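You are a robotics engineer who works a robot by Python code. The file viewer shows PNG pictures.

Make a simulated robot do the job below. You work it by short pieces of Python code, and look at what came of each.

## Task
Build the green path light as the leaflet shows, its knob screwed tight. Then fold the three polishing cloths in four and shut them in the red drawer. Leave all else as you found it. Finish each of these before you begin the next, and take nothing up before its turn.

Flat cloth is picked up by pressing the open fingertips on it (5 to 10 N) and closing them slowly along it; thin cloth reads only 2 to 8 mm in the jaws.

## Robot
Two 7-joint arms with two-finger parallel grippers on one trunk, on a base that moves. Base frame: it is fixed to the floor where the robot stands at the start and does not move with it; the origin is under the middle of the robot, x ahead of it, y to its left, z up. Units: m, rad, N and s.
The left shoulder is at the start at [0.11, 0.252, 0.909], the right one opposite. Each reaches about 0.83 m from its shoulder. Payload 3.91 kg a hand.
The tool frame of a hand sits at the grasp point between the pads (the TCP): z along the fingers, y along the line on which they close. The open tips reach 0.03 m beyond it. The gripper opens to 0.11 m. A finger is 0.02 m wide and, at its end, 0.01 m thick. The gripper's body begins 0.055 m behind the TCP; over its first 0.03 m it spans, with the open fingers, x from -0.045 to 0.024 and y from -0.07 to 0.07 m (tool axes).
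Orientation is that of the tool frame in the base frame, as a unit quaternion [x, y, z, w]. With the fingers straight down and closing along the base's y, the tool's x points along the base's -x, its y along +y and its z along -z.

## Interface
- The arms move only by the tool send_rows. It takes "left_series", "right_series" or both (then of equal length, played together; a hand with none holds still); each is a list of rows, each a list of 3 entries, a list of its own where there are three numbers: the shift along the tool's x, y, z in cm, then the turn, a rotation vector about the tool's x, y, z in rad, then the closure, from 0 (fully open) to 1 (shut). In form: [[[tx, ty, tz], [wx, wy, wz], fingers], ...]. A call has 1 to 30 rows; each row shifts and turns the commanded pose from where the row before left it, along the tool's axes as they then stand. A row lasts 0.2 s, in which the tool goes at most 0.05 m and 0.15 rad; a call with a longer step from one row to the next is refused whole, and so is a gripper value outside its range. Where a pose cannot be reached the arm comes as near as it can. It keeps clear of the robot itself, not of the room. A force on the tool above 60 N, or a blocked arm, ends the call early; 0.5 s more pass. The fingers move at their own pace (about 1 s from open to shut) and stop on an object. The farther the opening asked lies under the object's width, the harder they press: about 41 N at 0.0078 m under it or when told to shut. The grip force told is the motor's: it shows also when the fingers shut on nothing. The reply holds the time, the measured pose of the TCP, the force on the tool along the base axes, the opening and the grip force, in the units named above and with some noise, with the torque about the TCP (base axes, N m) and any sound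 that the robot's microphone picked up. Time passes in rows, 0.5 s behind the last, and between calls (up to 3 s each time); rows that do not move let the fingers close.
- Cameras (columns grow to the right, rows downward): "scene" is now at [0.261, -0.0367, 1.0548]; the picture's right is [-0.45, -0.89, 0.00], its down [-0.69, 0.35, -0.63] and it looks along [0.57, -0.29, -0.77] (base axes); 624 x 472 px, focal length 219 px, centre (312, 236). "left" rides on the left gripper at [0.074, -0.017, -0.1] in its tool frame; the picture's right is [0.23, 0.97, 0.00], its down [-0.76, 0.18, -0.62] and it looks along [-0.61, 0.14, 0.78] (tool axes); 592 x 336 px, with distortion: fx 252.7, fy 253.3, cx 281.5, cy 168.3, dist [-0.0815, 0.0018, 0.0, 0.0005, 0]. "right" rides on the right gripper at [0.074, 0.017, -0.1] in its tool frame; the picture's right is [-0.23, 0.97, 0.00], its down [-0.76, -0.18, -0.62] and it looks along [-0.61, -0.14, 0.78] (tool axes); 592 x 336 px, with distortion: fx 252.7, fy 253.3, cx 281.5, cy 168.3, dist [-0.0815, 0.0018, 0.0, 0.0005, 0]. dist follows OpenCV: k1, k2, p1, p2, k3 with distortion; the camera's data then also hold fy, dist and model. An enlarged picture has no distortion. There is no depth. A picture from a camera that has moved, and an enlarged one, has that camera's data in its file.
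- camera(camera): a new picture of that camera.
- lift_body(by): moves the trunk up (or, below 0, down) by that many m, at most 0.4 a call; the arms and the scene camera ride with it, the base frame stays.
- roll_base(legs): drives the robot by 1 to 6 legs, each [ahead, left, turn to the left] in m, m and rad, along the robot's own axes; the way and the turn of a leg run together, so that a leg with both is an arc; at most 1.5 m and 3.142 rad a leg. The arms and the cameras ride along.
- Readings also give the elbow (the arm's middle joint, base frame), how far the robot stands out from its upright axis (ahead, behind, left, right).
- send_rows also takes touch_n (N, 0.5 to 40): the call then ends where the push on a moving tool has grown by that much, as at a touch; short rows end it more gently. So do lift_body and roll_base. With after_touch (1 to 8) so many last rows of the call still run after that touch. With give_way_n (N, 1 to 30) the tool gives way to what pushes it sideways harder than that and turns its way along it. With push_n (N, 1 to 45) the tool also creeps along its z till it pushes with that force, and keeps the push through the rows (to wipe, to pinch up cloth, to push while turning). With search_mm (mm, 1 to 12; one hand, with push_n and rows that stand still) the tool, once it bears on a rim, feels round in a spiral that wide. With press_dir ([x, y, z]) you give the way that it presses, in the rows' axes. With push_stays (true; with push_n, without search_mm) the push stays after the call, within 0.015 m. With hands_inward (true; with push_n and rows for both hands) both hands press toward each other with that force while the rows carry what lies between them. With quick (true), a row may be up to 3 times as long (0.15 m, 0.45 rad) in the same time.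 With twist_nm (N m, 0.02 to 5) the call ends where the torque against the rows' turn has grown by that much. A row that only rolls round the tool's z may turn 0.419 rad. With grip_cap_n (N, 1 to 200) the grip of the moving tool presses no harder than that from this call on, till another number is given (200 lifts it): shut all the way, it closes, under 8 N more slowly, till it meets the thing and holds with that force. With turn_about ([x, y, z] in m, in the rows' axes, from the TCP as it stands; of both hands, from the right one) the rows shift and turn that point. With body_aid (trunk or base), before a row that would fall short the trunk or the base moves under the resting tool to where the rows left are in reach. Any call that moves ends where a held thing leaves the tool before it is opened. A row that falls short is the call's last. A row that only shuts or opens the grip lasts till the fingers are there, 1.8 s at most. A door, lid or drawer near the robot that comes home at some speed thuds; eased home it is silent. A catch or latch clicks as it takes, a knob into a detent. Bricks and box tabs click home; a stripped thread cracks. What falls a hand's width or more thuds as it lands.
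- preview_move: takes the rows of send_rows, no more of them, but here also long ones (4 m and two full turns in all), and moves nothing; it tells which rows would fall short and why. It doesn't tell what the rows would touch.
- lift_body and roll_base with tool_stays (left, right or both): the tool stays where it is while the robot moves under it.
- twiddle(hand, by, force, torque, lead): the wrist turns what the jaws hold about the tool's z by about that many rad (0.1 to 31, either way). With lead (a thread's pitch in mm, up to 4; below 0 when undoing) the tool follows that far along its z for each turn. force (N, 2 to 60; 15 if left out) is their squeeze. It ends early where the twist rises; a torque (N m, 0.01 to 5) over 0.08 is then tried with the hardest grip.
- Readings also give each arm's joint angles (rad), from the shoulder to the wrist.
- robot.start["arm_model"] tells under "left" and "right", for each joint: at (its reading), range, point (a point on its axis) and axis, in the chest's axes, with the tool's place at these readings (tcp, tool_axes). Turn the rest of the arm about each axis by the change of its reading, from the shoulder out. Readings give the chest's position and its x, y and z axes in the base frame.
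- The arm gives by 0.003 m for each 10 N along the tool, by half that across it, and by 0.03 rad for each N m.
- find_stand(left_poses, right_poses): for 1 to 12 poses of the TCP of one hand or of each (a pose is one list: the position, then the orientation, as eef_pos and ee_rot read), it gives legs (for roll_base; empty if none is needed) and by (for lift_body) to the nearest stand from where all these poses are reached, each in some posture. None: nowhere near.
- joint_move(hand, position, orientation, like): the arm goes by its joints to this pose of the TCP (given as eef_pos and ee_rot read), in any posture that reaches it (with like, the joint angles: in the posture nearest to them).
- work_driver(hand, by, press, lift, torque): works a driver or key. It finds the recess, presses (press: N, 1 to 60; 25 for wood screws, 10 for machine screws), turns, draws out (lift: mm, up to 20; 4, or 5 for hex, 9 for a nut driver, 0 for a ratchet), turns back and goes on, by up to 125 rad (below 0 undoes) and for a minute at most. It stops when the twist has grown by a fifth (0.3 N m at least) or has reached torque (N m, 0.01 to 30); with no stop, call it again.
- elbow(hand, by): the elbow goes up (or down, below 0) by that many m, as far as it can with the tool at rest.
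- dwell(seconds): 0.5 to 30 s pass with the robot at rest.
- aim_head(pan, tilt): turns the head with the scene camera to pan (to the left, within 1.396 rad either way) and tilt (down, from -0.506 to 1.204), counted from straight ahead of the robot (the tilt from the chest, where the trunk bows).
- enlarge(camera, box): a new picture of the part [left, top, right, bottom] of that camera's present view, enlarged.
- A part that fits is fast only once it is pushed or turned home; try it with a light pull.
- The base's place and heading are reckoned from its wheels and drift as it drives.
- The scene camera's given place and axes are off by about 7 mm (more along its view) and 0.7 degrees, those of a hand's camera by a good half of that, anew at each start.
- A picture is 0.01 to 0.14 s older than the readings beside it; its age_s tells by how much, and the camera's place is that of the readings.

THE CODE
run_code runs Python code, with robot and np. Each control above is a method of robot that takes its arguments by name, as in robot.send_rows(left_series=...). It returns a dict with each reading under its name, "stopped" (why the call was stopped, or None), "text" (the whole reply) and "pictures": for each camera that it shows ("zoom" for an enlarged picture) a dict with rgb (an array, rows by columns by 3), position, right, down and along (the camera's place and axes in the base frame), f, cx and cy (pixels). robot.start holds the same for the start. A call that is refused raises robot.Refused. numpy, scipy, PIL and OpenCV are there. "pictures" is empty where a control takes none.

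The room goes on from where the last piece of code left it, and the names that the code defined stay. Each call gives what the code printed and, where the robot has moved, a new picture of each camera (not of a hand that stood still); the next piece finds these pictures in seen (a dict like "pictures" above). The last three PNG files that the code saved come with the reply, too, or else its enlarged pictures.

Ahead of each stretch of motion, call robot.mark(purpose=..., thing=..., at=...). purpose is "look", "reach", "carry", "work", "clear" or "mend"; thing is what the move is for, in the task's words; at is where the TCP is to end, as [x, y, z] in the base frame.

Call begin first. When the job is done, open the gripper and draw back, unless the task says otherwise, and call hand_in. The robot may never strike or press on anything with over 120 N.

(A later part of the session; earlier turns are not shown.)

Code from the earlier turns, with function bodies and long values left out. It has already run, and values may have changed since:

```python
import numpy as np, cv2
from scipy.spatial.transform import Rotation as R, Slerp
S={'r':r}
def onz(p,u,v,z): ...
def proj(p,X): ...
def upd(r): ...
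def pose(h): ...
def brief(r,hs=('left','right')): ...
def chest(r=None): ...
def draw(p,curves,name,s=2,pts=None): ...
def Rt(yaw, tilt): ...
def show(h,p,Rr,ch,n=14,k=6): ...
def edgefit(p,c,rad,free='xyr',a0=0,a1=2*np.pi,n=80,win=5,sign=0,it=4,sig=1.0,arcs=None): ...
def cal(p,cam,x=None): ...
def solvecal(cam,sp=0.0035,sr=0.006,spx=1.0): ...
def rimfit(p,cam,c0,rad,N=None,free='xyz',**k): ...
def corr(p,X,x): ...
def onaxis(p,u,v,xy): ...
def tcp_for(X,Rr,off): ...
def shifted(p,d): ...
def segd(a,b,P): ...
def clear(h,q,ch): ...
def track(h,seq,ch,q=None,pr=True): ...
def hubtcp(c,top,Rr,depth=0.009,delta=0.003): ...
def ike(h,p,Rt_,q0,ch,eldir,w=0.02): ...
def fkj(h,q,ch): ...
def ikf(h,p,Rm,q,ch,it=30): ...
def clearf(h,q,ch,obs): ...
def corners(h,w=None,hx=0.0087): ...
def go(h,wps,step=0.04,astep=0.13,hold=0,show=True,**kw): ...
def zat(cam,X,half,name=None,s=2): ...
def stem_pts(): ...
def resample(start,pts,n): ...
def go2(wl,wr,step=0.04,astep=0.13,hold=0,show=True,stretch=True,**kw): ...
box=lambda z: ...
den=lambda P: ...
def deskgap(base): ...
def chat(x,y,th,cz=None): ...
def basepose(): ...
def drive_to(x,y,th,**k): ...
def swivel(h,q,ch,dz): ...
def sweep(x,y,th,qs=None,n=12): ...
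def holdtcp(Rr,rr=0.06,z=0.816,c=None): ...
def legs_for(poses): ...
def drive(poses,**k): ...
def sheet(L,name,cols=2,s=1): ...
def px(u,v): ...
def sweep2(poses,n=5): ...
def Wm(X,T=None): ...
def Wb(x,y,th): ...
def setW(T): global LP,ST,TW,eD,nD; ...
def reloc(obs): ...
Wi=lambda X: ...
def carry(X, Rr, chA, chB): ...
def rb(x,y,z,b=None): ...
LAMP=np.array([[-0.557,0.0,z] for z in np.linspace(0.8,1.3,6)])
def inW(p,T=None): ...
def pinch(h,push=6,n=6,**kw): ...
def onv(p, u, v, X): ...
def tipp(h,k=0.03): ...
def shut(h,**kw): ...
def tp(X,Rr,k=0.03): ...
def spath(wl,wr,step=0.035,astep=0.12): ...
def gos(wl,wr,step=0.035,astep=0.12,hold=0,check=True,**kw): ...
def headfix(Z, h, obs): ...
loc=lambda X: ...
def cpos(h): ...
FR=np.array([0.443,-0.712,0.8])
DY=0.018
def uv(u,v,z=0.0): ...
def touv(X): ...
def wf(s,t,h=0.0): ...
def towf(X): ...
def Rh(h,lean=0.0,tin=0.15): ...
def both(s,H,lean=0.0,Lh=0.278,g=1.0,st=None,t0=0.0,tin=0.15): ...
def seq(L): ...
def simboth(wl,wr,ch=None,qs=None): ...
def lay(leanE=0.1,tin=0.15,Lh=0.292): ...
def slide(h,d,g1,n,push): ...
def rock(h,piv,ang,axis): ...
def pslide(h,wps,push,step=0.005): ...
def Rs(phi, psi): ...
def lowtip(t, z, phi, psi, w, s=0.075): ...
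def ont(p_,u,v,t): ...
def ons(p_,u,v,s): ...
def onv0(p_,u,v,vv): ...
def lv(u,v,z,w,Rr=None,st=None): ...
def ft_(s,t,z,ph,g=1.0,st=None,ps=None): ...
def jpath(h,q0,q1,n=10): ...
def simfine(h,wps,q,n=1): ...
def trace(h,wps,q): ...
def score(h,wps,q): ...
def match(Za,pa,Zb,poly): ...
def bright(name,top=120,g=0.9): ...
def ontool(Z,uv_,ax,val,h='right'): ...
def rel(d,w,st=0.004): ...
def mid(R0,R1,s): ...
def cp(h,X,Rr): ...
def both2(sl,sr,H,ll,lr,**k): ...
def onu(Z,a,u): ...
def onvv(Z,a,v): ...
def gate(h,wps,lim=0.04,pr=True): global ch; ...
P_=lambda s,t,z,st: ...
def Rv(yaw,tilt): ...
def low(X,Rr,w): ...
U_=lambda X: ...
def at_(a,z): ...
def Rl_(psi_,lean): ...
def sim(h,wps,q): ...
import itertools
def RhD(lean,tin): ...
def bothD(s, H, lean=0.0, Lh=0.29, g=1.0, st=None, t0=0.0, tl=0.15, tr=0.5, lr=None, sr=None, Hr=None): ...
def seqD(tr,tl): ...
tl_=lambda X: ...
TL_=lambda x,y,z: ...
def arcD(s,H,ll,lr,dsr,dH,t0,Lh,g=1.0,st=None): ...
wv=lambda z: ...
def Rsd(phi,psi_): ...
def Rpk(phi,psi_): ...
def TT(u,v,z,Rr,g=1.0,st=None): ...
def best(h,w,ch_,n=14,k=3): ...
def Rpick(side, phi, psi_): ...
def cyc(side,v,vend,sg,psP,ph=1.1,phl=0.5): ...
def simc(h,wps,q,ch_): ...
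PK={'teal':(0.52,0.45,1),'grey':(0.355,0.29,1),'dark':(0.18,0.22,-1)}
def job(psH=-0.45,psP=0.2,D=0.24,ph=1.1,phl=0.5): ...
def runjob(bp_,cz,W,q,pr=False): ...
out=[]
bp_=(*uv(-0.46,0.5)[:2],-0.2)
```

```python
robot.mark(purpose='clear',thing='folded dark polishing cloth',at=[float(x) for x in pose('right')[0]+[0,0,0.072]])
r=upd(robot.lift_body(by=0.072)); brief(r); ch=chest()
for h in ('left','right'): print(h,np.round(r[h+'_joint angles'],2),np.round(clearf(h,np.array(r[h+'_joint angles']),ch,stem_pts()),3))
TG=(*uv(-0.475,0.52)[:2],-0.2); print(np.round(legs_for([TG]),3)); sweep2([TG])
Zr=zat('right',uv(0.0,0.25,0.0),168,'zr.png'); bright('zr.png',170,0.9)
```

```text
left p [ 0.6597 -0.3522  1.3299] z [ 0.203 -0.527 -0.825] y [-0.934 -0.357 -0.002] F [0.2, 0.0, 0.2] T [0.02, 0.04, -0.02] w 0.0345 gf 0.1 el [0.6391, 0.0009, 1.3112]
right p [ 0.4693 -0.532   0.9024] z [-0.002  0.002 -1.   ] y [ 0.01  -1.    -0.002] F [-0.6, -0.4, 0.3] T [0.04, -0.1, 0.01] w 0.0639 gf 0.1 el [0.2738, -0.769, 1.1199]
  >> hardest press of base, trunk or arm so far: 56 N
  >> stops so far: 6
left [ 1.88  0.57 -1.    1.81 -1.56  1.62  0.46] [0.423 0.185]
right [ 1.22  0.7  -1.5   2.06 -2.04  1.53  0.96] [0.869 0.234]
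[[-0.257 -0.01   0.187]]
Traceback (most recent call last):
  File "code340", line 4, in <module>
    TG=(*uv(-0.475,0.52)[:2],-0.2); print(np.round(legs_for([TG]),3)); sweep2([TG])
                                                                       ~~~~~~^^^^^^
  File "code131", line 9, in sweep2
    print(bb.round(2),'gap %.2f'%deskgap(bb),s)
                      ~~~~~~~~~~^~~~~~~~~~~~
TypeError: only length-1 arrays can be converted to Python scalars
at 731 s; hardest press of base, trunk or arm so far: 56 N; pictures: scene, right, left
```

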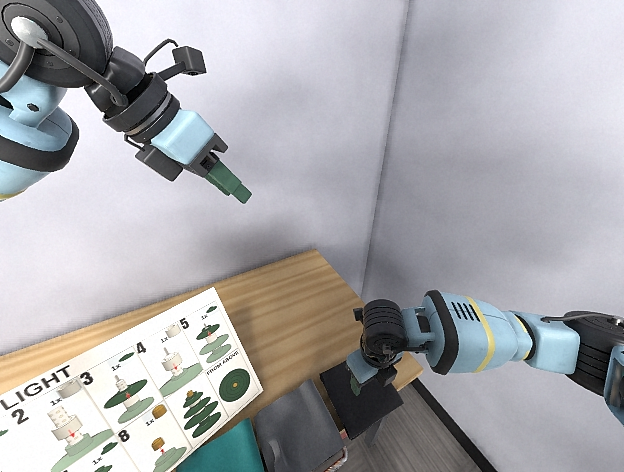

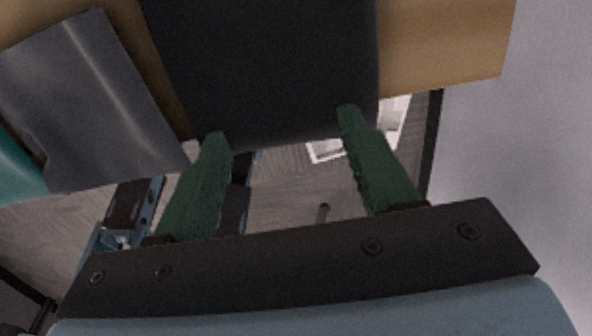

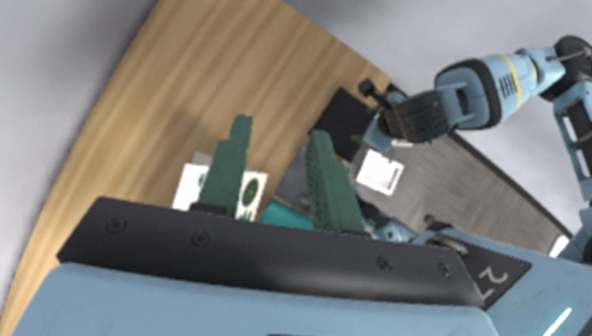

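```python
b0_=basepose(); qR=np.array(S['r']['right_joint angles']); qL=np.array(S['r']['left_joint angles']); cz=S['r']['chest position'][2]
for s_ in (0.25,0.5,0.75,1):
    bb=b0_+(np.array(TG)-b0_)*s_; c_=chat(*bb,cz=cz)
    print(U_([*bb[:2],0])[:2],[(h,U_(fkj(h,q,c_)[0]).round(2).tolist(),U_(fkj(h,q,c_)[2][3]).round(2).tolist(),round(clearf(h,q,c_,stem_pts())[1],2)) for h,q in (('left',qL),('right',qR))])
c_=chat(*TG,cz=cz)
for dz in (0,0.05,-0.08,-0.15):
    q=qR if dz==0 else swivel('right',qR,c_,dz)
    for psH in (-0.45,-0.3,-0.6):
        print(dz,psH,runjob(TG,cz,job(psH=psH),q))
runjob(TG,cz,job(),qR,pr=True)
```

```text
[-0.2892  0.4682] [('left', [0.16, 0.39, 0.53], [0.14, 0.75, 0.51], np.float64(0.2)), ('right', [-0.02, 0.21, 0.1], [-0.21, -0.03, 0.32], np.float64(0.25))]
[-0.3511  0.4855] [('left', [0.11, 0.43, 0.53], [0.06, 0.78, 0.51], np.float64(0.23)), ('right', [-0.07, 0.24, 0.1], [-0.25, -0.01, 0.32], np.float64(0.28))]
[-0.4131  0.5027] [('left', [0.05, 0.47, 0.53], [-0.02, 0.82, 0.51], np.float64(0.28)), ('right', [-0.12, 0.27, 0.1], [-0.28, 0.01, 0.32], np.float64(0.32))]
[-0.475  0.52 ] [('left', [-0.02, 0.51, 0.53], [-0.09, 0.85, 0.51], np.float64(0.33)), ('right', [-0.17, 0.3, 0.1], [-0.32, 0.03, 0.32], np.float64(0.36))]
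0 -0.45 ((np.float64(-0.02), 'teal0', np.float64(0.27)), ('teal0', np.float64(0.27)))
0 -0.3 ((np.float64(-0.02), 'teal0', np.float64(0.2)), ('teal0', np.float64(0.2)))
0 -0.6 ((np.float64(-0.1), 'c1', np.float64(0.54)), ('c1', np.float64(0.54)))
0.05 -0.45 ((np.float64(-0.02), 'teal0', np.float64(0.24)), ('teal0', np.float64(0.24)))
0.05 -0.3 ((np.float64(-0.02), 'teal0', np.float64(0.2)), ('h0', np.float64(0.3)))
0.05 -0.6 ((np.float64(-0.04), 'c1', np.float64(0.43)), ('c1', np.float64(0.43)))
-0.08 -0.45 ((np.float64(-0.02), 'c1', np.float64(0.41)), ('h0', np.float64(0.47)))
-0.08 -0.3 ((np.float64(-0.0), 'teal0', np.float64(0.23)), ('teal0', np.float64(0.23)))
-0.08 -0.6 ((np.float64(-0.1), 'c1', np.float64(0.36)), ('teal0', np.float64(0.42)))
-0.15 -0.45 ((np.float64(-0.02), 'teal0', np.float64(0.45)), ('teal0', np.float64(0.45)))
-0.15 -0.3 ((np.float64(-0.0), 'c1', np.float64(0.53)), ('c1', np.float64(0.53)))
-0.15 -0.6 ((np.float64(-0.01), 'teal0', np.float64(0.34)), ('teal0', np.float64(0.34)))
h0 mg 0.41 dq 0.13 [ 0.26  0.62 -0.92  1.47 -2.43 -0.21  1.53] el [ 0.06 -0.43  0.97] wr [ 0.26 -0.27  0.8 ]
h1 mg 0.41 dq 0.13 [ 0.52  0.46 -1.11  1.13 -2.45 -0.29  1.66] el [ 0.13 -0.37  0.97] wr [ 0.33 -0.23  0.78]
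h2 mg 0.41 dq 0.14 [-0.16  0.7  -0.84  1.63 -2.45 -0.41  1.34] el [-0.05 -0.45  0.99] wr [ 0.1  -0.28  0.78]
h3 mg 0.42 dq 0.08 [-0.24  0.77 -0.82  1.68 -2.44 -0.46  1.34] el [-0.07 -0.47  1.01] wr [ 0.07 -0.3   0.79]
h4 mg 0.48 dq 0.16 [-0.43  0.81 -0.6   2.   -2.32 -0.26  1.18] el [-0.1  -0.48  1.04] wr [ 0.07 -0.3   0.86]
teal0 mg -0.02 dq 0.27 [-0.4  -0.36 -0.29  1.78 -2.78  0.15  0.73] el [-0.13 -0.13  0.98] wr [ 0.16 -0.06  0.87]
teal1 mg -0.02 dq 0.12 [-0.3  -0.36 -0.3   1.66 -2.78  0.06  0.75] el [-0.1  -0.13  0.96] wr [ 0.18 -0.04  0.86]
teal2 mg -0.03 dq 0.08 [-0.27 -0.36 -0.31  1.69 -2.78  0.14  0.76] el [-0.09 -0.13  0.96] wr [ 0.19 -0.04  0.87]
teal3 mg -0.01 dq 0.14 [-0.26 -0.4  -0.28  1.8  -2.86  0.54  0.54] el [-0.08 -0.11  0.96] wr [ 0.21 -0.05  0.91]
teal4 mg 0.02 dq 0.10 [ 0.26 -0.02 -0.45  1.42 -2.66  1.21  0.19] el [ 0.07 -0.23  0.92] wr [ 0.35 -0.1   0.88]
teal5 mg 0.02 dq 0.13 [ 0.29  0.02 -0.51  1.76 -2.84  1.57  0.38] el [ 0.08 -0.24  0.93] wr [ 0.34 -0.09  0.99]
grey0 mg -0.02 dq 0.65 [ 0.46  0.46 -0.96  1.86 -2.86  0.98  1.49] el [ 0.12 -0.38  0.96] wr [ 0.3  -0.13  0.96]
grey1 mg -0.02 dq 0.22 [ 0.31  0.37 -0.74  1.84 -2.86  0.98  1.37] el [ 0.08 -0.35  0.94] wr [ 0.31 -0.14  0.95]
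grey2 mg -0.01 dq 0.55 [ 0.66  0.56 -1.18  1.86 -2.86  0.96  1.92] el [ 0.16 -0.4   1.  ] wr [ 0.31 -0.14  0.97]
grey3 mg 0.09 dq 0.10 [ 1.07  0.53 -1.46  1.89 -2.28  1.27  1.16] el [ 0.25 -0.39  1.07] wr [ 0.35 -0.1   1.04]
grey4 mg 0.60 dq 0.26 [ 0.86  0.68 -1.45  1.41 -1.77  0.64  0.39] el [ 0.19 -0.44  1.04] wr [ 0.38 -0.26  0.88]
grey5 mg 0.75 dq 0.18 [ 1.03  0.83 -1.48  1.76 -2.05  0.9   0.78] el [ 0.2  -0.48  1.1 ] wr [ 0.38 -0.25  0.99]
dark0 mg 0.01 dq 0.35 [ 0.03 -0.34  0.27  1.79 -2.85  0.54  0.81] el [-0.   -0.15  0.94] wr [ 0.29 -0.24  0.9 ]
dark1 mg 0.01 dq 0.09 [ 0.18 -0.39  0.35  1.62 -2.85  0.51  0.72] el [ 0.04 -0.14  0.94] wr [ 0.34 -0.23  0.89]
dark2 mg -0.02 dq 0.17 [ 0.18 -0.39  0.37  1.72 -2.85  0.68  0.71] el [ 0.05 -0.14  0.94] wr [ 0.33 -0.24  0.92]
dark3 mg -0.00 dq 0.13 [ 0.22 -0.4   0.45  1.78 -2.86  0.9   0.46] el [ 0.06 -0.13  0.94] wr [ 0.34 -0.27  0.94]
dark4 mg -0.01 dq 0.09 [ 0.21 -0.38  0.44  1.77 -2.86  0.94  0.37] el [ 0.06 -0.14  0.94] wr [ 0.33 -0.27  0.94]
dark5 mg -0.00 dq 0.37 [ 0.12 -0.04  0.09  1.79 -2.86  0.92  0.74] el [ 0.03 -0.24  0.92] wr [ 0.34 -0.27  0.94]
c0 mg 0.09 dq 0.13 [-0.63 -0.01  0.18  2.27 -2.12  0.99  0.67] el [-0.2  -0.25  1.  ] wr [ 0.1  -0.3   0.94]
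c1 mg 0.36 dq 0.37 [-0.44 -0.04  0.13  1.63 -1.41  0.8  -0.33] el [-0.15 -0.24  0.96] wr [ 0.1  -0.28  0.78]
c2 mg 0.35 dq 0.13 [ 0.2  -0.05  0.01  1.14 -1.59  0.64 -0.12] el [ 0.06 -0.24  0.92] wr [ 0.33 -0.23  0.78]
at 731 s; hardest press of base, trunk or arm so far: 56 N; pictures: none, as the robot has not moved
```

```python
def jwps(h,q0,q1,c_,n=16,g=None):
    out=[]
    for s_ in np.linspace(0,1,n+1)[1:]:
        p,Rm,_,_=fkj(h,q0+(q1-q0)*s_,c_); out.append((p,R.from_matrix(Rm),g))
    return out
res=[]
for TG in [(*uv(-0.475,0.52)[:2],-0.2),(*uv(-0.49,0.52)[:2],-0.28),(*uv(-0.49,0.52)[:2],-0.1)]:
  c_=chat(*TG,cz=cz)
  for psH,psP in ((-0.45,0.2),(-0.3,0.2),(-0.3,0.12)):
    W=job(psH=psH,psP=psP); q1,e,mg=ikf('right',W[0][1][0],W[0][1][1].as_matrix(),np.array([1.0,0.6,-1.98,1.4,-1.36,-0.71,1.11]),c_)
    for dz in (0,-0.03,-0.06,0.03):
        q2=q1 if dz==0 else swivel('right',q1,c_,dz)
        wp_=jwps('right',qR,q2,c_,g=1); q3,mm,dq=simc('right',wp_,qR,c_); a,b=runjob(TG,cz,W,q3)
        res.append((a,b,round(mm,2),round(dq,2),np.round(TG,2).tolist(),psH,psP,dz,q2.round(2).tolist(),q3.round(2).tolist()))
res.sort(key=lambda a:-a[0][0])
for r_ in res[:14]: print(r_)
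```

```text
((0.02, 'grey4', np.float64(0.35)), ('c1', np.float64(1.07)), 0.5, np.float64(0.18), [-0.06, -0.2, -0.28], -0.45, 0.2, -0.06, [0.53, 0.61, -1.25, 1.38, -2.11, -0.29, 1.37], [0.63, 0.63, -1.43, 1.38, -1.88, -0.38, 1.25])
((0.01, 'dark3', np.float64(0.09)), ('c1', np.float64(1.18)), 0.47, np.float64(0.29), [-0.04, -0.2, -0.2], -0.45, 0.2, 0.03, [1.2, 0.52, -2.47, 1.47, -1.18, -1.05, 1.21], [0.03, 0.35, -0.4, 1.47, -1.14, 0.32, -0.11])
((0.01, 'grey4', np.float64(0.3)), ('c1', np.float64(0.62)), 0.47, np.float64(0.06), [-0.04, -0.2, -0.2], -0.3, 0.12, -0.03, [0.59, 0.7, -1.5, 1.53, -1.35, -0.62, 0.75], [0.24, 0.6, -0.96, 1.53, -1.59, -0.31, 0.68])
((0.01, 'c1', np.float64(1.21)), ('c1', np.float64(1.21)), 0.5, np.float64(0.28), [-0.06, -0.2, -0.28], -0.45, 0.2, 0.03, [1.2, 0.45, -2.41, 1.38, -1.23, -0.93, 1.26], [0.16, 0.33, -0.51, 1.38, -1.15, 0.33, -0.08])
((0.01, 'grey4', np.float64(0.44)), ('grey4', np.float64(0.44)), 0.5, np.float64(0.15), [-0.06, -0.2, -0.28], -0.3, 0.12, -0.06, [0.44, 0.57, -1.17, 1.45, -1.54, -0.33, 0.73], [0.37, 0.55, -1.06, 1.45, -1.62, -0.26, 0.73])
((0.01, 'grey2', np.float64(0.23)), ('c1', np.float64(0.72)), 0.47, np.float64(0.06), [-0.06, -0.2, -0.1], -0.3, 0.12, -0.06, [0.25, 0.68, -1.01, 1.56, -1.49, -0.43, 0.67], [0.18, 0.64, -0.9, 1.56, -1.55, -0.36, 0.66])
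((0.0, 'grey2', np.float64(0.24)), ('c1', np.float64(1.09)), 0.49, np.float64(0.26), [-0.04, -0.2, -0.2], -0.45, 0.2, -0.03, [0.66, 0.73, -1.57, 1.47, -1.65, -0.54, 1.1], [0.03, 0.36, -0.42, 1.48, -1.11, 0.31, -0.12])
((0.0, 'grey2', np.float64(0.24)), ('c1', np.float64(1.09)), 0.49, np.float64(0.15), [-0.04, -0.2, -0.2], -0.45, 0.2, -0.06, [0.4, 0.69, -1.15, 1.47, -1.99, -0.32, 1.23], [0.45, 0.7, -1.24, 1.47, -1.89, -0.37, 1.17])
((np.float64(-0.0), 'c1', np.float64(0.57)), ('c1', np.float64(0.57)), 0.47, np.float64(0.07), [-0.04, -0.2, -0.2], -0.3, 0.2, 0, [0.88, 0.67, -1.94, 1.53, -1.19, -0.85, 0.86], [0.1, 0.49, -0.7, 1.53, -1.93, -0.13, 0.84])
((np.float64(-0.0), 'c1', np.float64(0.53)), ('c1', np.float64(0.53)), 0.47, np.float64(0.06), [-0.04, -0.2, -0.2], -0.3, 0.2, -0.03, [0.59, 0.7, -1.5, 1.53, -1.35, -0.62, 0.75], [0.24, 0.6, -0.96, 1.53, -1.59, -0.31, 0.68])
((np.float64(-0.0), 'c1', np.float64(0.52)), ('c1', np.float64(0.52)), 0.47, np.float64(0.07), [-0.04, -0.2, -0.2], -0.3, 0.2, -0.06, [0.31, 0.64, -1.07, 1.53, -1.53, -0.38, 0.68], [0.25, 0.61, -0.98, 1.53, -1.58, -0.32, 0.68])
((0.0, 'grey1', np.float64(0.09)), ('c1', np.float64(0.62)), 0.47, np.float64(0.07), [-0.04, -0.2, -0.2], -0.3, 0.12, 0, [0.88, 0.67, -1.94, 1.53, -1.19, -0.85, 0.86], [0.1, 0.49, -0.7, 1.53, -1.93, -0.13, 0.84])
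((np.float64(-0.0), 'c1', np.float64(0.56)), ('c1', np.float64(0.56)), 0.47, np.float64(0.07), [-0.04, -0.2, -0.2], -0.3, 0.12, -0.06, [0.31, 0.64, -1.07, 1.53, -1.53, -0.38, 0.68], [0.25, 0.61, -0.98, 1.53, -1.58, -0.32, 0.68])
((0.0, 'grey1', np.float64(0.1)), ('c1', np.float64(1.21)), 0.5, np.float64(0.26), [-0.06, -0.2, -0.28], -0.45, 0.2, 0, [0.99, 0.58, -2.02, 1.38, -1.46, -0.7, 1.19], [0.16, 0.34, -0.52, 1.38, -1.13, 0.32, -0.09])
at 731 s; hardest press of base, trunk or arm so far: 56 N; pictures: none, as the robot has not moved
```

```python
def RD(phi,psi_): return R.from_euler('z',DY)*R.from_euler('y',-phi)*Rt(-np.pi/2,-psi_)   # camera on the right, hand from the right by psi_, pitched forward by phi
def job2(psH,pss,D=0.30,ph=1.15):
    RHn=RD(1.22,psH)
    W=[('h0',TT(-0.09,0.29,-0.06,RHn)),('h1',TT(-0.015,0.32,-0.085,RHn)),('h2',TT(-0.015-D,0.32,-0.085,RHn)),('h3',TT(-0.04-D,0.30,-0.075,RHn)),('h4',TT(-0.02-D,0.30,0.01,RD(1.1,psH)))]
    for nm,v,ps_ in zip(('teal','grey','dark'),(0.52,0.355,0.18),pss):
        W+=[(nm+'0',TT(-0.05,v-0.02,0.005,RD(ph,ps_))),(nm+'1',TT(-0.005,v,-0.005,RD(ph,ps_))),(nm+'2',TT(-0.10,v,0.06,RD(0.8,ps_))),(nm+'3',TT(-0.08,v,-0.02,RD(0.7,ps_))),(nm+'4',TT(-0.16,v,-0.10,RD(0.35,ps_))),(nm+'5',TT(-0.18,v,-0.02,RD(0.4,ps_)))]
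    W+=[('c0',TT(-0.05-D,0.28,0.02,RD(1.0,psH))),('c1',TT(-0.015-D,0.32,-0.085,RHn)),('c2',TT(-0.015,0.32,-0.085,RHn))]
    return W
def runjob(bp_,cz,W,q,pr=False):
    ch_=chat(*bp_,cz=cz); o=[]
    for nm,w in W:
        q,mm,dq=simc('right',[w],q,ch_); pts=fkj('right',q,ch_)[2]; rel=lambda X:(R.from_euler('z',-bp_[2]).apply(X-[bp_[0],bp_[1],0])).round(2)
        o.append((round(float(mm),2),nm,round(float(dq),2)))
        if pr: print(nm,'mg %.2f dq %.2f'%(mm,dq),q.round(2),'el',rel(pts[3]),'wr',rel(pts[5]))
        if mm<0 and not pr: break
    return min(o),max(o,key=lambda a:a[2])[1:]
res=[]
for ub,vb,th in itertools.product((-0.48,),(0.53,0.60,0.67),(-0.39,-0.2,0.0)):
    TG=(*uv(ub,vb)[:2],th)
    for psH,pss in ((0.6,(0.6,0.5,0.3)),(0.75,(0.75,0.6,0.35)),(0.5,(0.5,0.4,0.25))):
        a,b=runjob(TG,cz,job2(psH,pss),qR); res.append((a,b,ub,vb,th,psH,pss))
res.sort(key=lambda a:-a[0][0])
for r_ in res: print(r_)
```

```text
((0.31, 'c0', 0.57), ('c0', 0.57), -0.48, 0.53, 0.0, 0.6, (0.6, 0.5, 0.3))
((0.21, 'dark5', 0.11), ('c0', 0.88), -0.48, 0.6, 0.0, 0.5, (0.5, 0.4, 0.25))
((0.2, 'h4', 0.16), ('c0', 0.72), -0.48, 0.67, 0.0, 0.75, (0.75, 0.6, 0.35))
((0.19, 'grey5', 0.12), ('dark2', 0.85), -0.48, 0.53, -0.2, 0.75, (0.75, 0.6, 0.35))
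((0.1, 'c1', 0.17), ('c0', 0.96), -0.48, 0.67, 0.0, 0.5, (0.5, 0.4, 0.25))
((0.08, 'grey5', 0.13), ('dark2', 0.84), -0.48, 0.53, -0.39, 0.75, (0.75, 0.6, 0.35))
((0.06, 'dark5', 0.11), ('dark2', 0.48), -0.48, 0.53, -0.2, 0.5, (0.5, 0.4, 0.25))
((0.04, 'c2', 0.13), ('dark0', 0.6), -0.48, 0.53, 0.0, 0.75, (0.75, 0.6, 0.35))
((0.03, 'dark4', 0.7), ('c0', 0.94), -0.48, 0.53, -0.39, 0.5, (0.5, 0.4, 0.25))
((0.03, 'grey5', 0.12), ('c0', 0.67), -0.48, 0.67, -0.2, 0.6, (0.6, 0.5, 0.3))
((0.02, 'dark5', 0.14), ('dark2', 0.59), -0.48, 0.53, -0.2, 0.6, (0.6, 0.5, 0.3))
((0.01, 'grey5', 0.12), ('dark2', 0.63), -0.48, 0.6, -0.39, 0.6, (0.6, 0.5, 0.3))
((0.01, 'dark5', 0.15), ('dark2', 0.71), -0.48, 0.6, -0.2, 0.75, (0.75, 0.6, 0.35))
((0.01, 'dark5', 0.35), ('c0', 1.41), -0.48, 0.6, 0.0, 0.6, (0.6, 0.5, 0.3))
((0.01, 'dark5', 0.35), ('c0', 1.02), -0.48, 0.67, -0.2, 0.5, (0.5, 0.4, 0.25))
((0.01, 'c1', 0.18), ('c0', 1.08), -0.48, 0.67, 0.0, 0.6, (0.6, 0.5, 0.3))
((0.0, 'c0', 0.43), ('dark4', 0.87), -0.48, 0.53, -0.39, 0.6, (0.6, 0.5, 0.3))
((0.0, 'dark5', 0.37), ('c0', 0.52), -0.48, 0.6, -0.39, 0.5, (0.5, 0.4, 0.25))
((0.0, 'dark5', 0.88), ('dark5', 0.88), -0.48, 0.6, -0.2, 0.6, (0.6, 0.5, 0.3))
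((0.0, 'dark4', 0.8), ('c0', 0.94), -0.48, 0.6, -0.2, 0.5, (0.5, 0.4, 0.25))
((0.0, 'c0', 0.21), ('dark5', 0.82), -0.48, 0.6, 0.0, 0.75, (0.75, 0.6, 0.35))
((-0.0, 'grey5', 0.58), ('grey5', 0.58), -0.48, 0.67, -0.39, 0.5, (0.5, 0.4, 0.25))
((-0.01, 'teal2', 0.29), ('teal2', 0.29), -0.48, 0.53, 0.0, 0.5, (0.5, 0.4, 0.25))
((-0.01, 'h1', 0.3), ('h1', 0.3), -0.48, 0.6, -0.39, 0.75, (0.75, 0.6, 0.35))
((-0.01, 'h1', 0.43), ('h1', 0.43), -0.48, 0.67, -0.39, 0.75, (0.75, 0.6, 0.35))
((-0.01, 'h1', 0.44), ('h1', 0.44), -0.48, 0.67, -0.2, 0.75, (0.75, 0.6, 0.35))
((-0.02, 'h1', 0.27), ('h1', 0.27), -0.48, 0.67, -0.39, 0.6, (0.6, 0.5, 0.3))
at 731 s; hardest press of base, trunk or arm so far: 56 N; pictures: none, as the robot has not moved
```

```python
runjob((*uv(-0.48,0.53)[:2],0.0),cz,job2(0.6,(0.6,0.5,0.3)),qR,pr=True); print()
runjob((*uv(-0.48,0.6)[:2],-0.2),cz,job2(0.75,(0.75,0.6,0.35)),qR,pr=True)
```

```text
h0 mg 0.44 dq 0.15 [ 0.41  0.91 -1.28  1.5  -2.07 -0.52  1.5 ] el [ 0.08 -0.5   1.04] wr [ 0.23 -0.36  0.8 ]
h1 mg 0.71 dq 0.11 [ 0.59  0.71 -1.37  1.21 -2.16 -0.5   1.67] el [ 0.13 -0.45  1.01] wr [ 0.3  -0.33  0.78]
h2 mg 0.75 dq 0.11 [-0.07  0.93 -1.29  1.63 -2.07 -0.85  1.16] el [-0.03 -0.5   1.03] wr [ 0.   -0.33  0.78]
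h3 mg 0.77 dq 0.07 [-0.11  0.99 -1.3   1.65 -2.1  -0.91  1.18] el [-0.04 -0.51  1.05] wr [-0.02 -0.35  0.79]
h4 mg 0.43 dq 0.16 [-0.17  1.24 -1.22  2.09 -1.82 -0.74  0.98] el [-0.02 -0.56  1.12] wr [ 0.   -0.35  0.89]
teal0 mg 0.41 dq 0.17 [ 0.51  0.56 -1.23  1.72 -0.74 -0.44  0.07] el [ 0.12 -0.4   0.98] wr [ 0.27 -0.15  0.88]
teal1 mg 0.85 dq 0.09 [ 0.59  0.45 -1.23  1.54 -0.72 -0.37  0.08] el [ 0.15 -0.37  0.97] wr [ 0.31 -0.13  0.87]
teal2 mg 0.44 dq 0.29 [ 0.83  0.65 -1.5   2.07 -0.04 -0.81 -0.08] el [ 0.19 -0.43  1.03] wr [ 0.25 -0.13  0.99]
teal3 mg 0.53 dq 0.10 [ 0.81  0.57 -1.53  1.78  0.02 -0.6  -0.07] el [ 0.19 -0.41  1.02] wr [ 0.29 -0.13  0.92]
teal4 mg 0.75 dq 0.11 [ 0.82  0.53 -1.68  1.68  0.32 -0.53 -0.07] el [ 0.19 -0.4   1.01] wr [ 0.26 -0.13  0.87]
teal5 mg 0.51 dq 0.11 [ 0.83  0.63 -1.63  2.    0.26 -0.76 -0.03] el [ 0.19 -0.42  1.03] wr [ 0.23 -0.13  0.95]
grey0 mg 0.50 dq 0.33 [ 0.33  0.87 -1.    1.8  -0.99 -0.28  0.39] el [ 0.07 -0.49  1.03] wr [ 0.26 -0.3   0.88]
grey1 mg 0.79 dq 0.08 [ 0.46  0.77 -1.06  1.65 -0.92 -0.25  0.34] el [ 0.1  -0.46  1.01] wr [ 0.3  -0.27  0.87]
grey2 mg 0.33 dq 0.34 [ 0.9   1.09 -1.57  2.18 -0.09 -0.57  0.03] el [ 0.13 -0.53  1.12] wr [ 0.25 -0.28  0.99]
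grey3 mg 0.42 dq 0.10 [ 0.88  0.95 -1.61  1.9  -0.03 -0.43  0.03] el [ 0.15 -0.51  1.09] wr [ 0.28 -0.28  0.93]
grey4 mg 0.64 dq 0.12 [ 0.98  0.88 -1.88  1.79  0.31 -0.36 -0.03] el [ 0.18 -0.49  1.09] wr [ 0.26 -0.28  0.88]
grey5 mg 0.40 dq 0.11 [ 1.03  1.05 -1.85  2.11  0.28 -0.53 -0.02] el [ 0.15 -0.53  1.12] wr [ 0.23 -0.28  0.96]
dark0 mg 0.42 dq 0.38 [ 0.29  1.15 -0.99  1.71 -1.44 -0.37  1.04] el [ 0.05 -0.55  1.1 ] wr [ 0.25 -0.43  0.89]
dark1 mg 0.86 dq 0.06 [ 0.39  1.03 -0.99  1.59 -1.37 -0.28  0.94] el [ 0.07 -0.52  1.07] wr [ 0.29 -0.41  0.88]
dark2 mg 0.41 dq 0.54 [ 0.76  1.44 -1.42  2.11 -0.11 -0.36  0.06] el [ 0.06 -0.58  1.19] wr [ 0.24 -0.41  1.01]
dark3 mg 0.49 dq 0.09 [ 0.81  1.24 -1.52  1.84  0.04 -0.28 -0.06] el [ 0.1  -0.56  1.15] wr [ 0.27 -0.41  0.94]
dark4 mg 0.58 dq 0.17 [ 1.09  1.15 -1.99  1.74  0.55 -0.26 -0.34] el [ 0.13 -0.54  1.15] wr [ 0.26 -0.41  0.9 ]
dark5 mg 0.47 dq 0.11 [ 1.18  1.38 -1.98  2.04  0.54 -0.37 -0.39] el [ 0.08 -0.57  1.19] wr [ 0.23 -0.41  0.97]
c0 mg 0.31 dq 0.57 [ 0.26  1.36 -1.78  2.15 -1.73 -0.86  0.99] el [ 0.02 -0.57  1.15] wr [-0.02 -0.37  0.92]
c1 mg 0.47 dq 0.15 [ 0.26  0.94 -1.74  1.63 -1.84 -1.04  1.07] el [ 0.03 -0.5   1.03] wr [ 0.   -0.33  0.78]
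c2 mg 0.85 dq 0.11 [ 0.77  0.71 -1.68  1.21 -1.87 -0.63  1.56] el [ 0.16 -0.45  1.03] wr [ 0.3  -0.33  0.78]

h0 mg 0.48 dq 0.20 [ 0.35  0.62 -0.65  1.1  -0.61  0.78 -0.32] el [ 0.09 -0.43  0.98] wr [ 0.33 -0.4   0.8 ]
h1 mg 0.60 dq 0.20 [ 0.6   0.36 -0.7   0.64 -0.65  0.9  -0.39] el [ 0.17 -0.35  0.98] wr [ 0.4  -0.35  0.77]
h2 mg 0.83 dq 0.23 [-0.32  0.72 -0.4   1.45 -0.47  0.79 -0.67] el [-0.08 -0.46  1.01] wr [ 0.11 -0.42  0.77]
h3 mg 0.75 dq 0.08 [-0.4   0.77 -0.35  1.48 -0.43  0.84 -0.7 ] el [-0.1  -0.48  1.03] wr [ 0.09 -0.44  0.78]
h4 mg 0.59 dq 0.15 [-0.56  1.03 -0.26  1.89 -0.37  0.55 -0.49] el [-0.08 -0.53  1.1 ] wr [ 0.11 -0.44  0.88]
teal0 mg 0.61 dq 0.16 [ 0.61  0.56 -1.21  1.54 -0.63  0.06 -0.01] el [ 0.15 -0.4   0.99] wr [ 0.33 -0.18  0.87]
teal1 mg 0.82 dq 0.11 [ 0.68  0.42 -1.21  1.34 -0.62  0.12 -0.01] el [ 0.18 -0.36  0.98] wr [ 0.37 -0.15  0.86]
teal2 mg 0.59 dq 0.30 [ 1.25  0.67 -1.92  1.92 -0.2  -0.31  0.31] el [ 0.25 -0.44  1.12] wr [ 0.31 -0.17  0.97]
teal3 mg 0.65 dq 0.11 [ 1.14  0.55 -1.89  1.61 -0.21 -0.13  0.35] el [ 0.25 -0.4   1.08] wr [ 0.34 -0.16  0.9 ]
teal4 mg 0.44 dq 0.08 [ 1.16  0.46 -2.13  1.52 -0.03 -0.03  0.47] el [ 0.26 -0.38  1.07] wr [ 0.31 -0.17  0.85]
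teal5 mg 0.39 dq 0.13 [ 1.32  0.58 -2.17  1.87 -0.01 -0.22  0.47] el [ 0.27 -0.41  1.12] wr [ 0.28 -0.17  0.93]
grey0 mg 0.48 dq 0.33 [ 0.45  0.76 -0.89  1.53 -0.73  0.24  0.07] el [ 0.1  -0.47  1.01] wr [ 0.34 -0.32  0.88]
grey1 mg 1.04 dq 0.09 [ 0.57  0.64 -0.95  1.37 -0.75  0.25  0.09] el [ 0.14 -0.43  1.  ] wr [ 0.38 -0.29  0.87]
grey2 mg 0.49 dq 0.42 [ 1.42  0.99 -2.08  1.93 -0.51 -0.14  0.6 ] el [ 0.2  -0.52  1.18] wr [ 0.32 -0.31  0.99]
grey3 mg 0.54 dq 0.11 [ 1.21  0.85 -1.93  1.63 -0.54 -0.    0.64] el [ 0.22 -0.48  1.12] wr [ 0.36 -0.3   0.92]
grey4 mg 0.35 dq 0.11 [ 1.27  0.74 -2.21  1.54 -0.42  0.1   0.78] el [ 0.24 -0.46  1.12] wr [ 0.33 -0.3   0.87]
grey5 mg 0.14 dq 0.12 [ 1.56  0.85 -2.43  1.88 -0.41 -0.05  0.82] el [ 0.24 -0.49  1.19] wr [ 0.3  -0.31  0.95]
dark0 mg 0.25 dq 0.39 [ 0.32  0.85 -0.58  1.38 -0.73  0.34  0.05] el [ 0.07 -0.49  1.03] wr [ 0.35 -0.45  0.89]
dark1 mg 1.15 dq 0.08 [ 0.47  0.75 -0.68  1.24 -0.78  0.33  0.08] el [ 0.11 -0.46  1.02] wr [ 0.39 -0.42  0.88]
dark2 mg 0.39 dq 0.71 [ 1.56  1.23 -2.17  1.8  -0.91 -0.01  0.95] el [ 0.14 -0.56  1.21] wr [ 0.33 -0.43  1.  ]
dark3 mg 0.50 dq 0.13 [ 1.22  1.06 -1.87  1.52 -0.89  0.1   0.91] el [ 0.17 -0.53  1.15] wr [ 0.37 -0.43  0.94]
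dark4 mg 0.38 dq 0.15 [ 1.31  0.96 -2.19  1.42 -0.88  0.22  1.1 ] el [ 0.2  -0.51  1.15] wr [ 0.35 -0.43  0.89]
dark5 mg 0.01 dq 0.15 [ 1.73  1.08 -2.56  1.74 -1.05  0.12  1.33] el [ 0.18 -0.54  1.23] wr [ 0.32 -0.44  0.97]
c0 mg 0.21 dq 0.68 [-0.48  1.37 -0.58  1.94  0.3   0.55 -0.97] el [-0.02 -0.57  1.17] wr [ 0.1  -0.46  0.91]
c1 mg 0.67 dq 0.14 [-0.16  0.89 -0.76  1.45 -0.03  0.74 -0.98] el [-0.04 -0.5   1.03] wr [ 0.11 -0.42  0.77]
c2 mg 0.60 dq 0.23 [ 0.69  0.43 -1.07  0.64 -0.23  0.85 -0.53] el [ 0.18 -0.37  0.99] wr [ 0.4  -0.35  0.77]
at 731 s; hardest press of base, trunk or arm so far: 56 N; pictures: none, as the robot has not moved
```

```python
res=[]
for ub,vb,th in itertools.product((-0.48,),(0.52,),(-0.1,0.0,0.1)):
    TG=(*uv(ub,vb)[:2],th)
    for psH,pss in itertools.product((0.35,0.5,0.6),((0.4,0.25,0.1),(0.3,0.15,0.0),(0.2,0.1,-0.1))):
        a,b=runjob(TG,cz,job2(psH,pss),qR); res.append((a,b,ub,vb,th,psH,pss))
res.sort(key=lambda a:-a[0][0])
for r_ in res[:14]: print(r_)
runjob((*uv(-0.48,0.52)[:2],0.0),cz,job2(0.5,(0.3,0.15,0.0)),qR,pr=True)
```

```text
((0.27, 'c0', 0.45), ('c0', 0.45), -0.48, 0.52, -0.1, 0.6, (0.4, 0.25, 0.1))
((0.24, 'c0', 0.4), ('c0', 0.4), -0.48, 0.52, -0.1, 0.6, (0.3, 0.15, 0.0))
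((0.24, 'c0', 0.44), ('c0', 0.44), -0.48, 0.52, 0.0, 0.6, (0.4, 0.25, 0.1))
((0.22, 'c0', 0.36), ('c0', 0.36), -0.48, 0.52, -0.1, 0.6, (0.2, 0.1, -0.1))
((0.22, 'c0', 0.39), ('c0', 0.39), -0.48, 0.52, 0.0, 0.6, (0.3, 0.15, 0.0))
((0.2, 'c0', 0.51), ('c0', 0.51), -0.48, 0.52, 0.0, 0.6, (0.2, 0.1, -0.1))
((0.0, 'h2', 0.12), ('h0', 0.17), -0.48, 0.52, -0.1, 0.35, (0.3, 0.15, 0.0))
((0.0, 'teal0', 0.24), ('teal0', 0.24), -0.48, 0.52, -0.1, 0.5, (0.3, 0.15, 0.0))
((0.0, 'h2', 0.12), ('h0', 0.26), -0.48, 0.52, 0.0, 0.35, (0.3, 0.15, 0.0))
((0.0, 'teal0', 0.14), ('h4', 0.16), -0.48, 0.52, 0.0, 0.5, (0.3, 0.15, 0.0))
((-0.0, 'teal0', 0.16), ('h4', 0.16), -0.48, 0.52, 0.0, 0.5, (0.2, 0.1, -0.1))
((0.0, 'h0', 0.35), ('h0', 0.35), -0.48, 0.52, 0.1, 0.35, (0.3, 0.15, 0.0))
((0.0, 'h2', 0.12), ('h0', 0.19), -0.48, 0.52, 0.1, 0.5, (0.3, 0.15, 0.0))
((0.0, 'teal0', 0.2), ('teal0', 0.2), -0.48, 0.52, 0.1, 0.6, (0.3, 0.15, 0.0))
h0 mg 0.18 dq 0.14 [-0.01  0.69 -0.62  1.56 -2.66 -0.22  1.76] el [-0.01 -0.45  0.98] wr [ 0.21 -0.33  0.81]
h1 mg 0.19 dq 0.11 [ 0.27  0.56 -0.79  1.28 -2.68 -0.24  1.83] el [ 0.07 -0.41  0.96] wr [ 0.29 -0.3   0.78]
h2 mg 0.12 dq 0.13 [-0.57  0.6  -0.51  1.67 -2.74 -0.52  1.51] el [-0.16 -0.43  1.02] wr [-0.01 -0.31  0.78]
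h3 mg 0.13 dq 0.08 [-0.65  0.66 -0.48  1.69 -2.73 -0.58  1.51] el [-0.17 -0.44  1.04] wr [-0.04 -0.33  0.79]
h4 mg 0.18 dq 0.16 [-0.88  0.72 -0.24  2.13 -2.59 -0.22  1.45] el [-0.19 -0.47  1.1 ] wr [-0.01 -0.33  0.9 ]
teal0 mg 0.00 dq 0.14 [-0.17 -0.4  -0.16  1.73 -2.86  0.38  0.92] el [-0.06 -0.12  0.96] wr [ 0.24 -0.08  0.89]
teal1 mg -0.00 dq 0.09 [-0.1  -0.4  -0.15  1.64 -2.86  0.35  0.94] el [-0.04 -0.12  0.95] wr [ 0.26 -0.07  0.88]
teal2 mg -0.02 dq 0.18 [-0.16 -0.4  -0.16  1.79 -2.86  0.53  0.97] el [-0.06 -0.12  0.95] wr [ 0.25 -0.09  0.91]
teal3 mg -0.01 dq 0.07 [-0.16 -0.4  -0.15  1.8  -2.86  0.61  1.  ] el [-0.06 -0.12  0.95] wr [ 0.25 -0.09  0.91]
teal4 mg -0.01 dq 0.07 [-0.17 -0.4  -0.13  1.79 -2.86  0.68  1.02] el [-0.06 -0.12  0.95] wr [ 0.24 -0.1   0.9 ]
teal5 mg -0.01 dq 0.10 [-0.21 -0.4  -0.13  1.84 -2.86  0.77  1.05] el [-0.07 -0.12  0.96] wr [ 0.24 -0.1   0.91]
grey0 mg 0.02 dq 0.07 [-0.18 -0.19  0.03  1.89 -2.72  0.46  0.99] el [-0.07 -0.19  0.93] wr [ 0.24 -0.21  0.89]
grey1 mg 0.09 dq 0.08 [-0.05 -0.24  0.04  1.74 -2.78  0.44  0.99] el [-0.02 -0.17  0.93] wr [ 0.28 -0.19  0.88]
grey2 mg -0.02 dq 0.26 [-0.17 -0.4   0.13  2.09 -2.86  0.9   0.96] el [-0.06 -0.13  0.95] wr [ 0.24 -0.21  0.96]
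grey3 mg -0.01 dq 0.04 [-0.15 -0.4   0.16  2.06 -2.86  0.94  0.96] el [-0.05 -0.13  0.95] wr [ 0.24 -0.21  0.95]
grey4 mg -0.01 dq 0.06 [-0.16 -0.4   0.18  2.03 -2.86  1.    0.96] el [-0.06 -0.13  0.95] wr [ 0.24 -0.22  0.94]
grey5 mg -0.01 dq 0.09 [-0.19 -0.4   0.19  2.08 -2.86  1.09  0.98] el [-0.07 -0.13  0.95] wr [ 0.23 -0.23  0.94]
dark0 mg 0.06 dq 0.12 [-0.1  -0.08  0.39  1.85 -2.39  0.58  0.75] el [-0.05 -0.24  0.92] wr [ 0.24 -0.36  0.89]
dark1 mg 0.28 dq 0.06 [ 0.02 -0.12  0.36  1.72 -2.47  0.56  0.75] el [-0.01 -0.22  0.92] wr [ 0.28 -0.33  0.88]
dark2 mg -0.01 dq 0.28 [ 0.05 -0.4   0.64  2.23 -2.78  1.3   0.77] el [ 0.   -0.14  0.94] wr [ 0.22 -0.35  1.01]
dark3 mg -0.00 dq 0.43 [-0.1   0.22  0.11  1.97 -2.86  1.02  1.53] el [-0.04 -0.33  0.93] wr [ 0.26 -0.34  0.95]
dark4 mg 0.00 dq 0.12 [-0.15  0.34 -0.02  1.87 -2.86  1.19  1.68] el [-0.05 -0.36  0.94] wr [ 0.25 -0.34  0.91]
dark5 mg 0.01 dq 0.11 [-0.25  0.38  0.06  2.17 -2.82  1.34  1.73] el [-0.08 -0.38  0.96] wr [ 0.22 -0.34  0.98]
c0 mg 0.11 dq 0.35 [-1.03  0.85 -0.2   2.2  -2.26 -0.25  1.22] el [-0.18 -0.5   1.14] wr [-0.03 -0.35  0.92]
c1 mg 0.28 dq 0.15 [-0.5   0.69 -0.65  1.67 -2.5  -0.58  1.33] el [-0.13 -0.45  1.03] wr [-0.01 -0.31  0.78]
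c2 mg 0.38 dq 0.13 [ 0.31  0.59 -0.88  1.28 -2.45 -0.27  1.66] el [ 0.07 -0.42  0.97] wr [ 0.29 -0.3   0.78]
at 731 s; hardest press of base, trunk or arm so far: 56 N; pictures: none, as the robot has not moved
```

```python
Zpre=cal(robot.camera(camera='scene')['pictures']['scene'],'scene'); FRo,DYo=FR.copy(),DY
TG=(*uv(-0.48,0.525)[:2],-0.08); c_=chat(*TG,cz=cz)
print([(h,U_(fkj(h,q,c_)[0]).round(2).tolist(),U_(fkj(h,q,c_)[2][3]).round(2).tolist(),round(clearf(h,q,c_,stem_pts())[1],2)) for h,q in (('left',qL),('right',qR))])
robot.mark(purpose='reach',thing='red drawer handle',at=[float(x) for x in uv(-0.043,0.32,-0.08)])
r=drive([TG])
r=upd(robot.aim_head(pan=-0.3,tilt=0.85)); ch=chest(); print(U_([*basepose()[:2],0]))
Zs=zat('scene',uv(-0.03,0.32,-0.04),120,'zs.png')
print(((proj(Zs,[uv(0,0,0),uv(0,0.7,0),uv(0.16,0.405,0),uv(-0.028,0.257,-0.08),uv(-0.028,0.386,-0.08)])+0.25)*2).round(0).tolist())
```

```text
[('left', [-0.02, 0.57, 0.53], [-0.14, 0.9, 0.51], np.float64(0.37)), ('right', [-0.15, 0.34, 0.1], [-0.27, 0.06, 0.32], np.float64(0.33))]
[[-0.26, 0.01, 0.31]]
left p [ 0.4084 -0.1438  1.3332] z [ 0.35  -0.445 -0.824] y [-0.788 -0.615 -0.002] F [0.4, 0.6, 0.2] T [-0.05, 0.06, -0.06] w 0.0345 gf 0.1 el [0.2871, 0.1869, 1.3122]
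right p [ 0.281  -0.3722  0.9047] z [ 0.004  0.001 -1.   ] y [ 0.304 -0.953  0.001] F [-0.5, -0.7, -0.1] T [0.1, -0.1, 0.02] w 0.0639 gf 0.1 el [0.165, -0.6571, 1.1211]
  >> hardest press of base, trunk or arm so far: 56 N
  >> stops so far: 6
base [-0.05, -0.1952, -0.087] [-0.0487 -0.1942 -0.0879] [0.48, 0.28, 0.49, 0.51]
[-0.4818  0.5264 -0.8   ]
[[926.0, 310.0], [141.0, 592.0], [460.0, 321.0], [687.0, 473.0], [556.0, 524.0]]
at 735 s; hardest press of base, trunk or arm so far: 56 N; pictures: scene, right, left, zs.png
```

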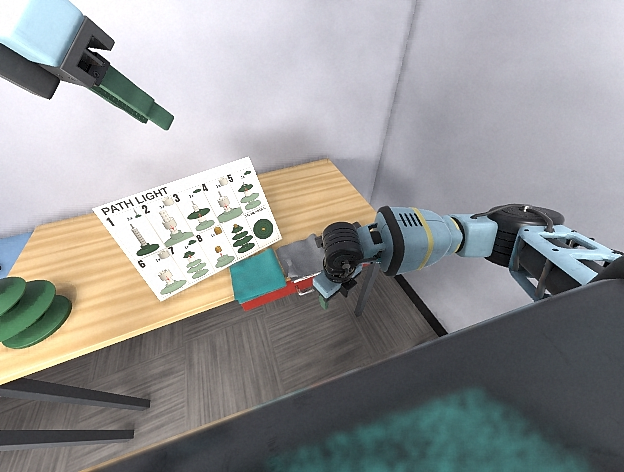

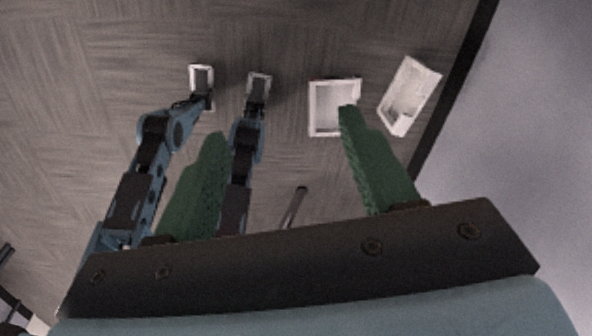

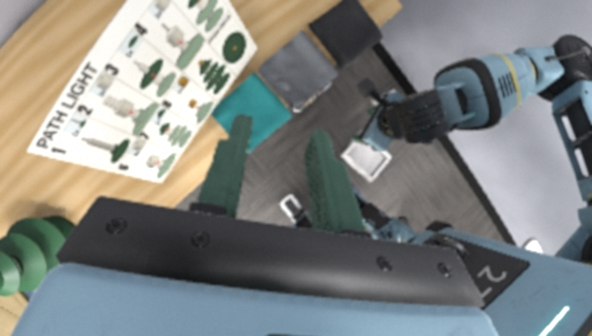

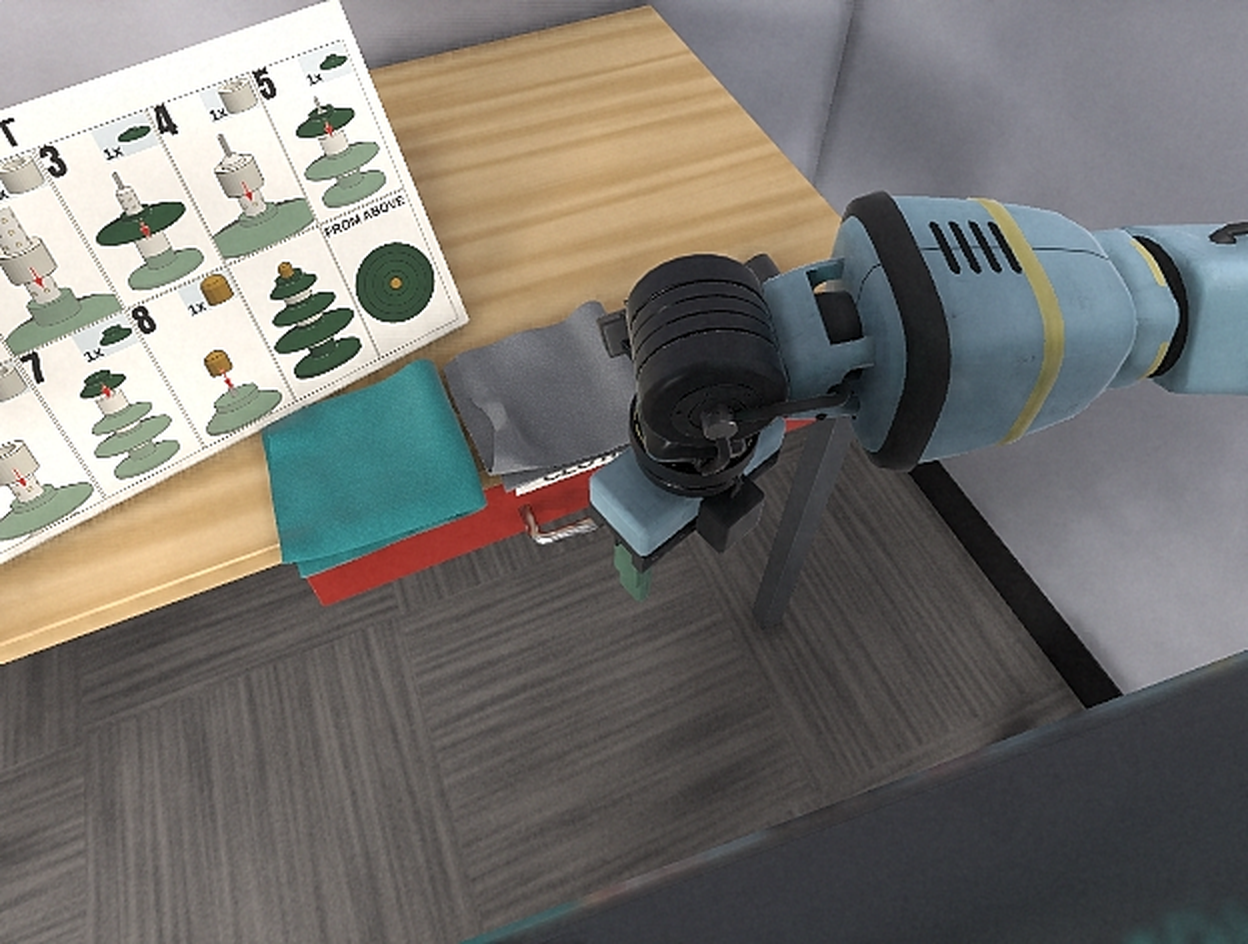

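```python
Zl=zat('left',uv(0.0,0.30,0.0),100,'zl.png')
Zs2=zat('scene',uv(0.0,0.85,0.0),130,'zs2.png')
print(((proj(Zl,[uv(0,0,0),uv(0,0.62,0),uv(0.16,0.405,0),uv(-0.028,0.257,-0.08),uv(-0.028,0.386,-0.08)])+0.25)*2).round(0).tolist())
print('head BR',U_(onz(Zs,*px(652,6),0.8)),'edge',U_(onz(Zs,*px(277,546),0.8)),U_(onz(Zs,*px(0,645),0.8)),'leaf',U_(onz(Zs,*px(468,322),0.8)))
print('before BR',U_(onz(Zpre,317,250,0.8)),'FR',U_(onz(Zpre,423.5,371,0.8)),'leaf',U_(onz(Zpre,262.5,391.5,0.8)))
```

```text
[[812.0, 74.0], [295.0, 540.0], [355.0, 228.0], [593.0, 312.0], [497.0, 398.0]]
head BR [ 0.6012 -0.0024  0.    ] edge [-0.0021  0.6009  0.    ] [-0.0015  0.7957  0.    ] leaf [0.1564 0.3987 0.    ]
before BR [ 0.5928 -0.0019  0.    ] FR [-0.0026  0.0028  0.    ] leaf [0.156  0.3982 0.    ]
at 735 s; hardest press of base, trunk or arm so far: 56 N; pictures: zl.png, zs2.png
```

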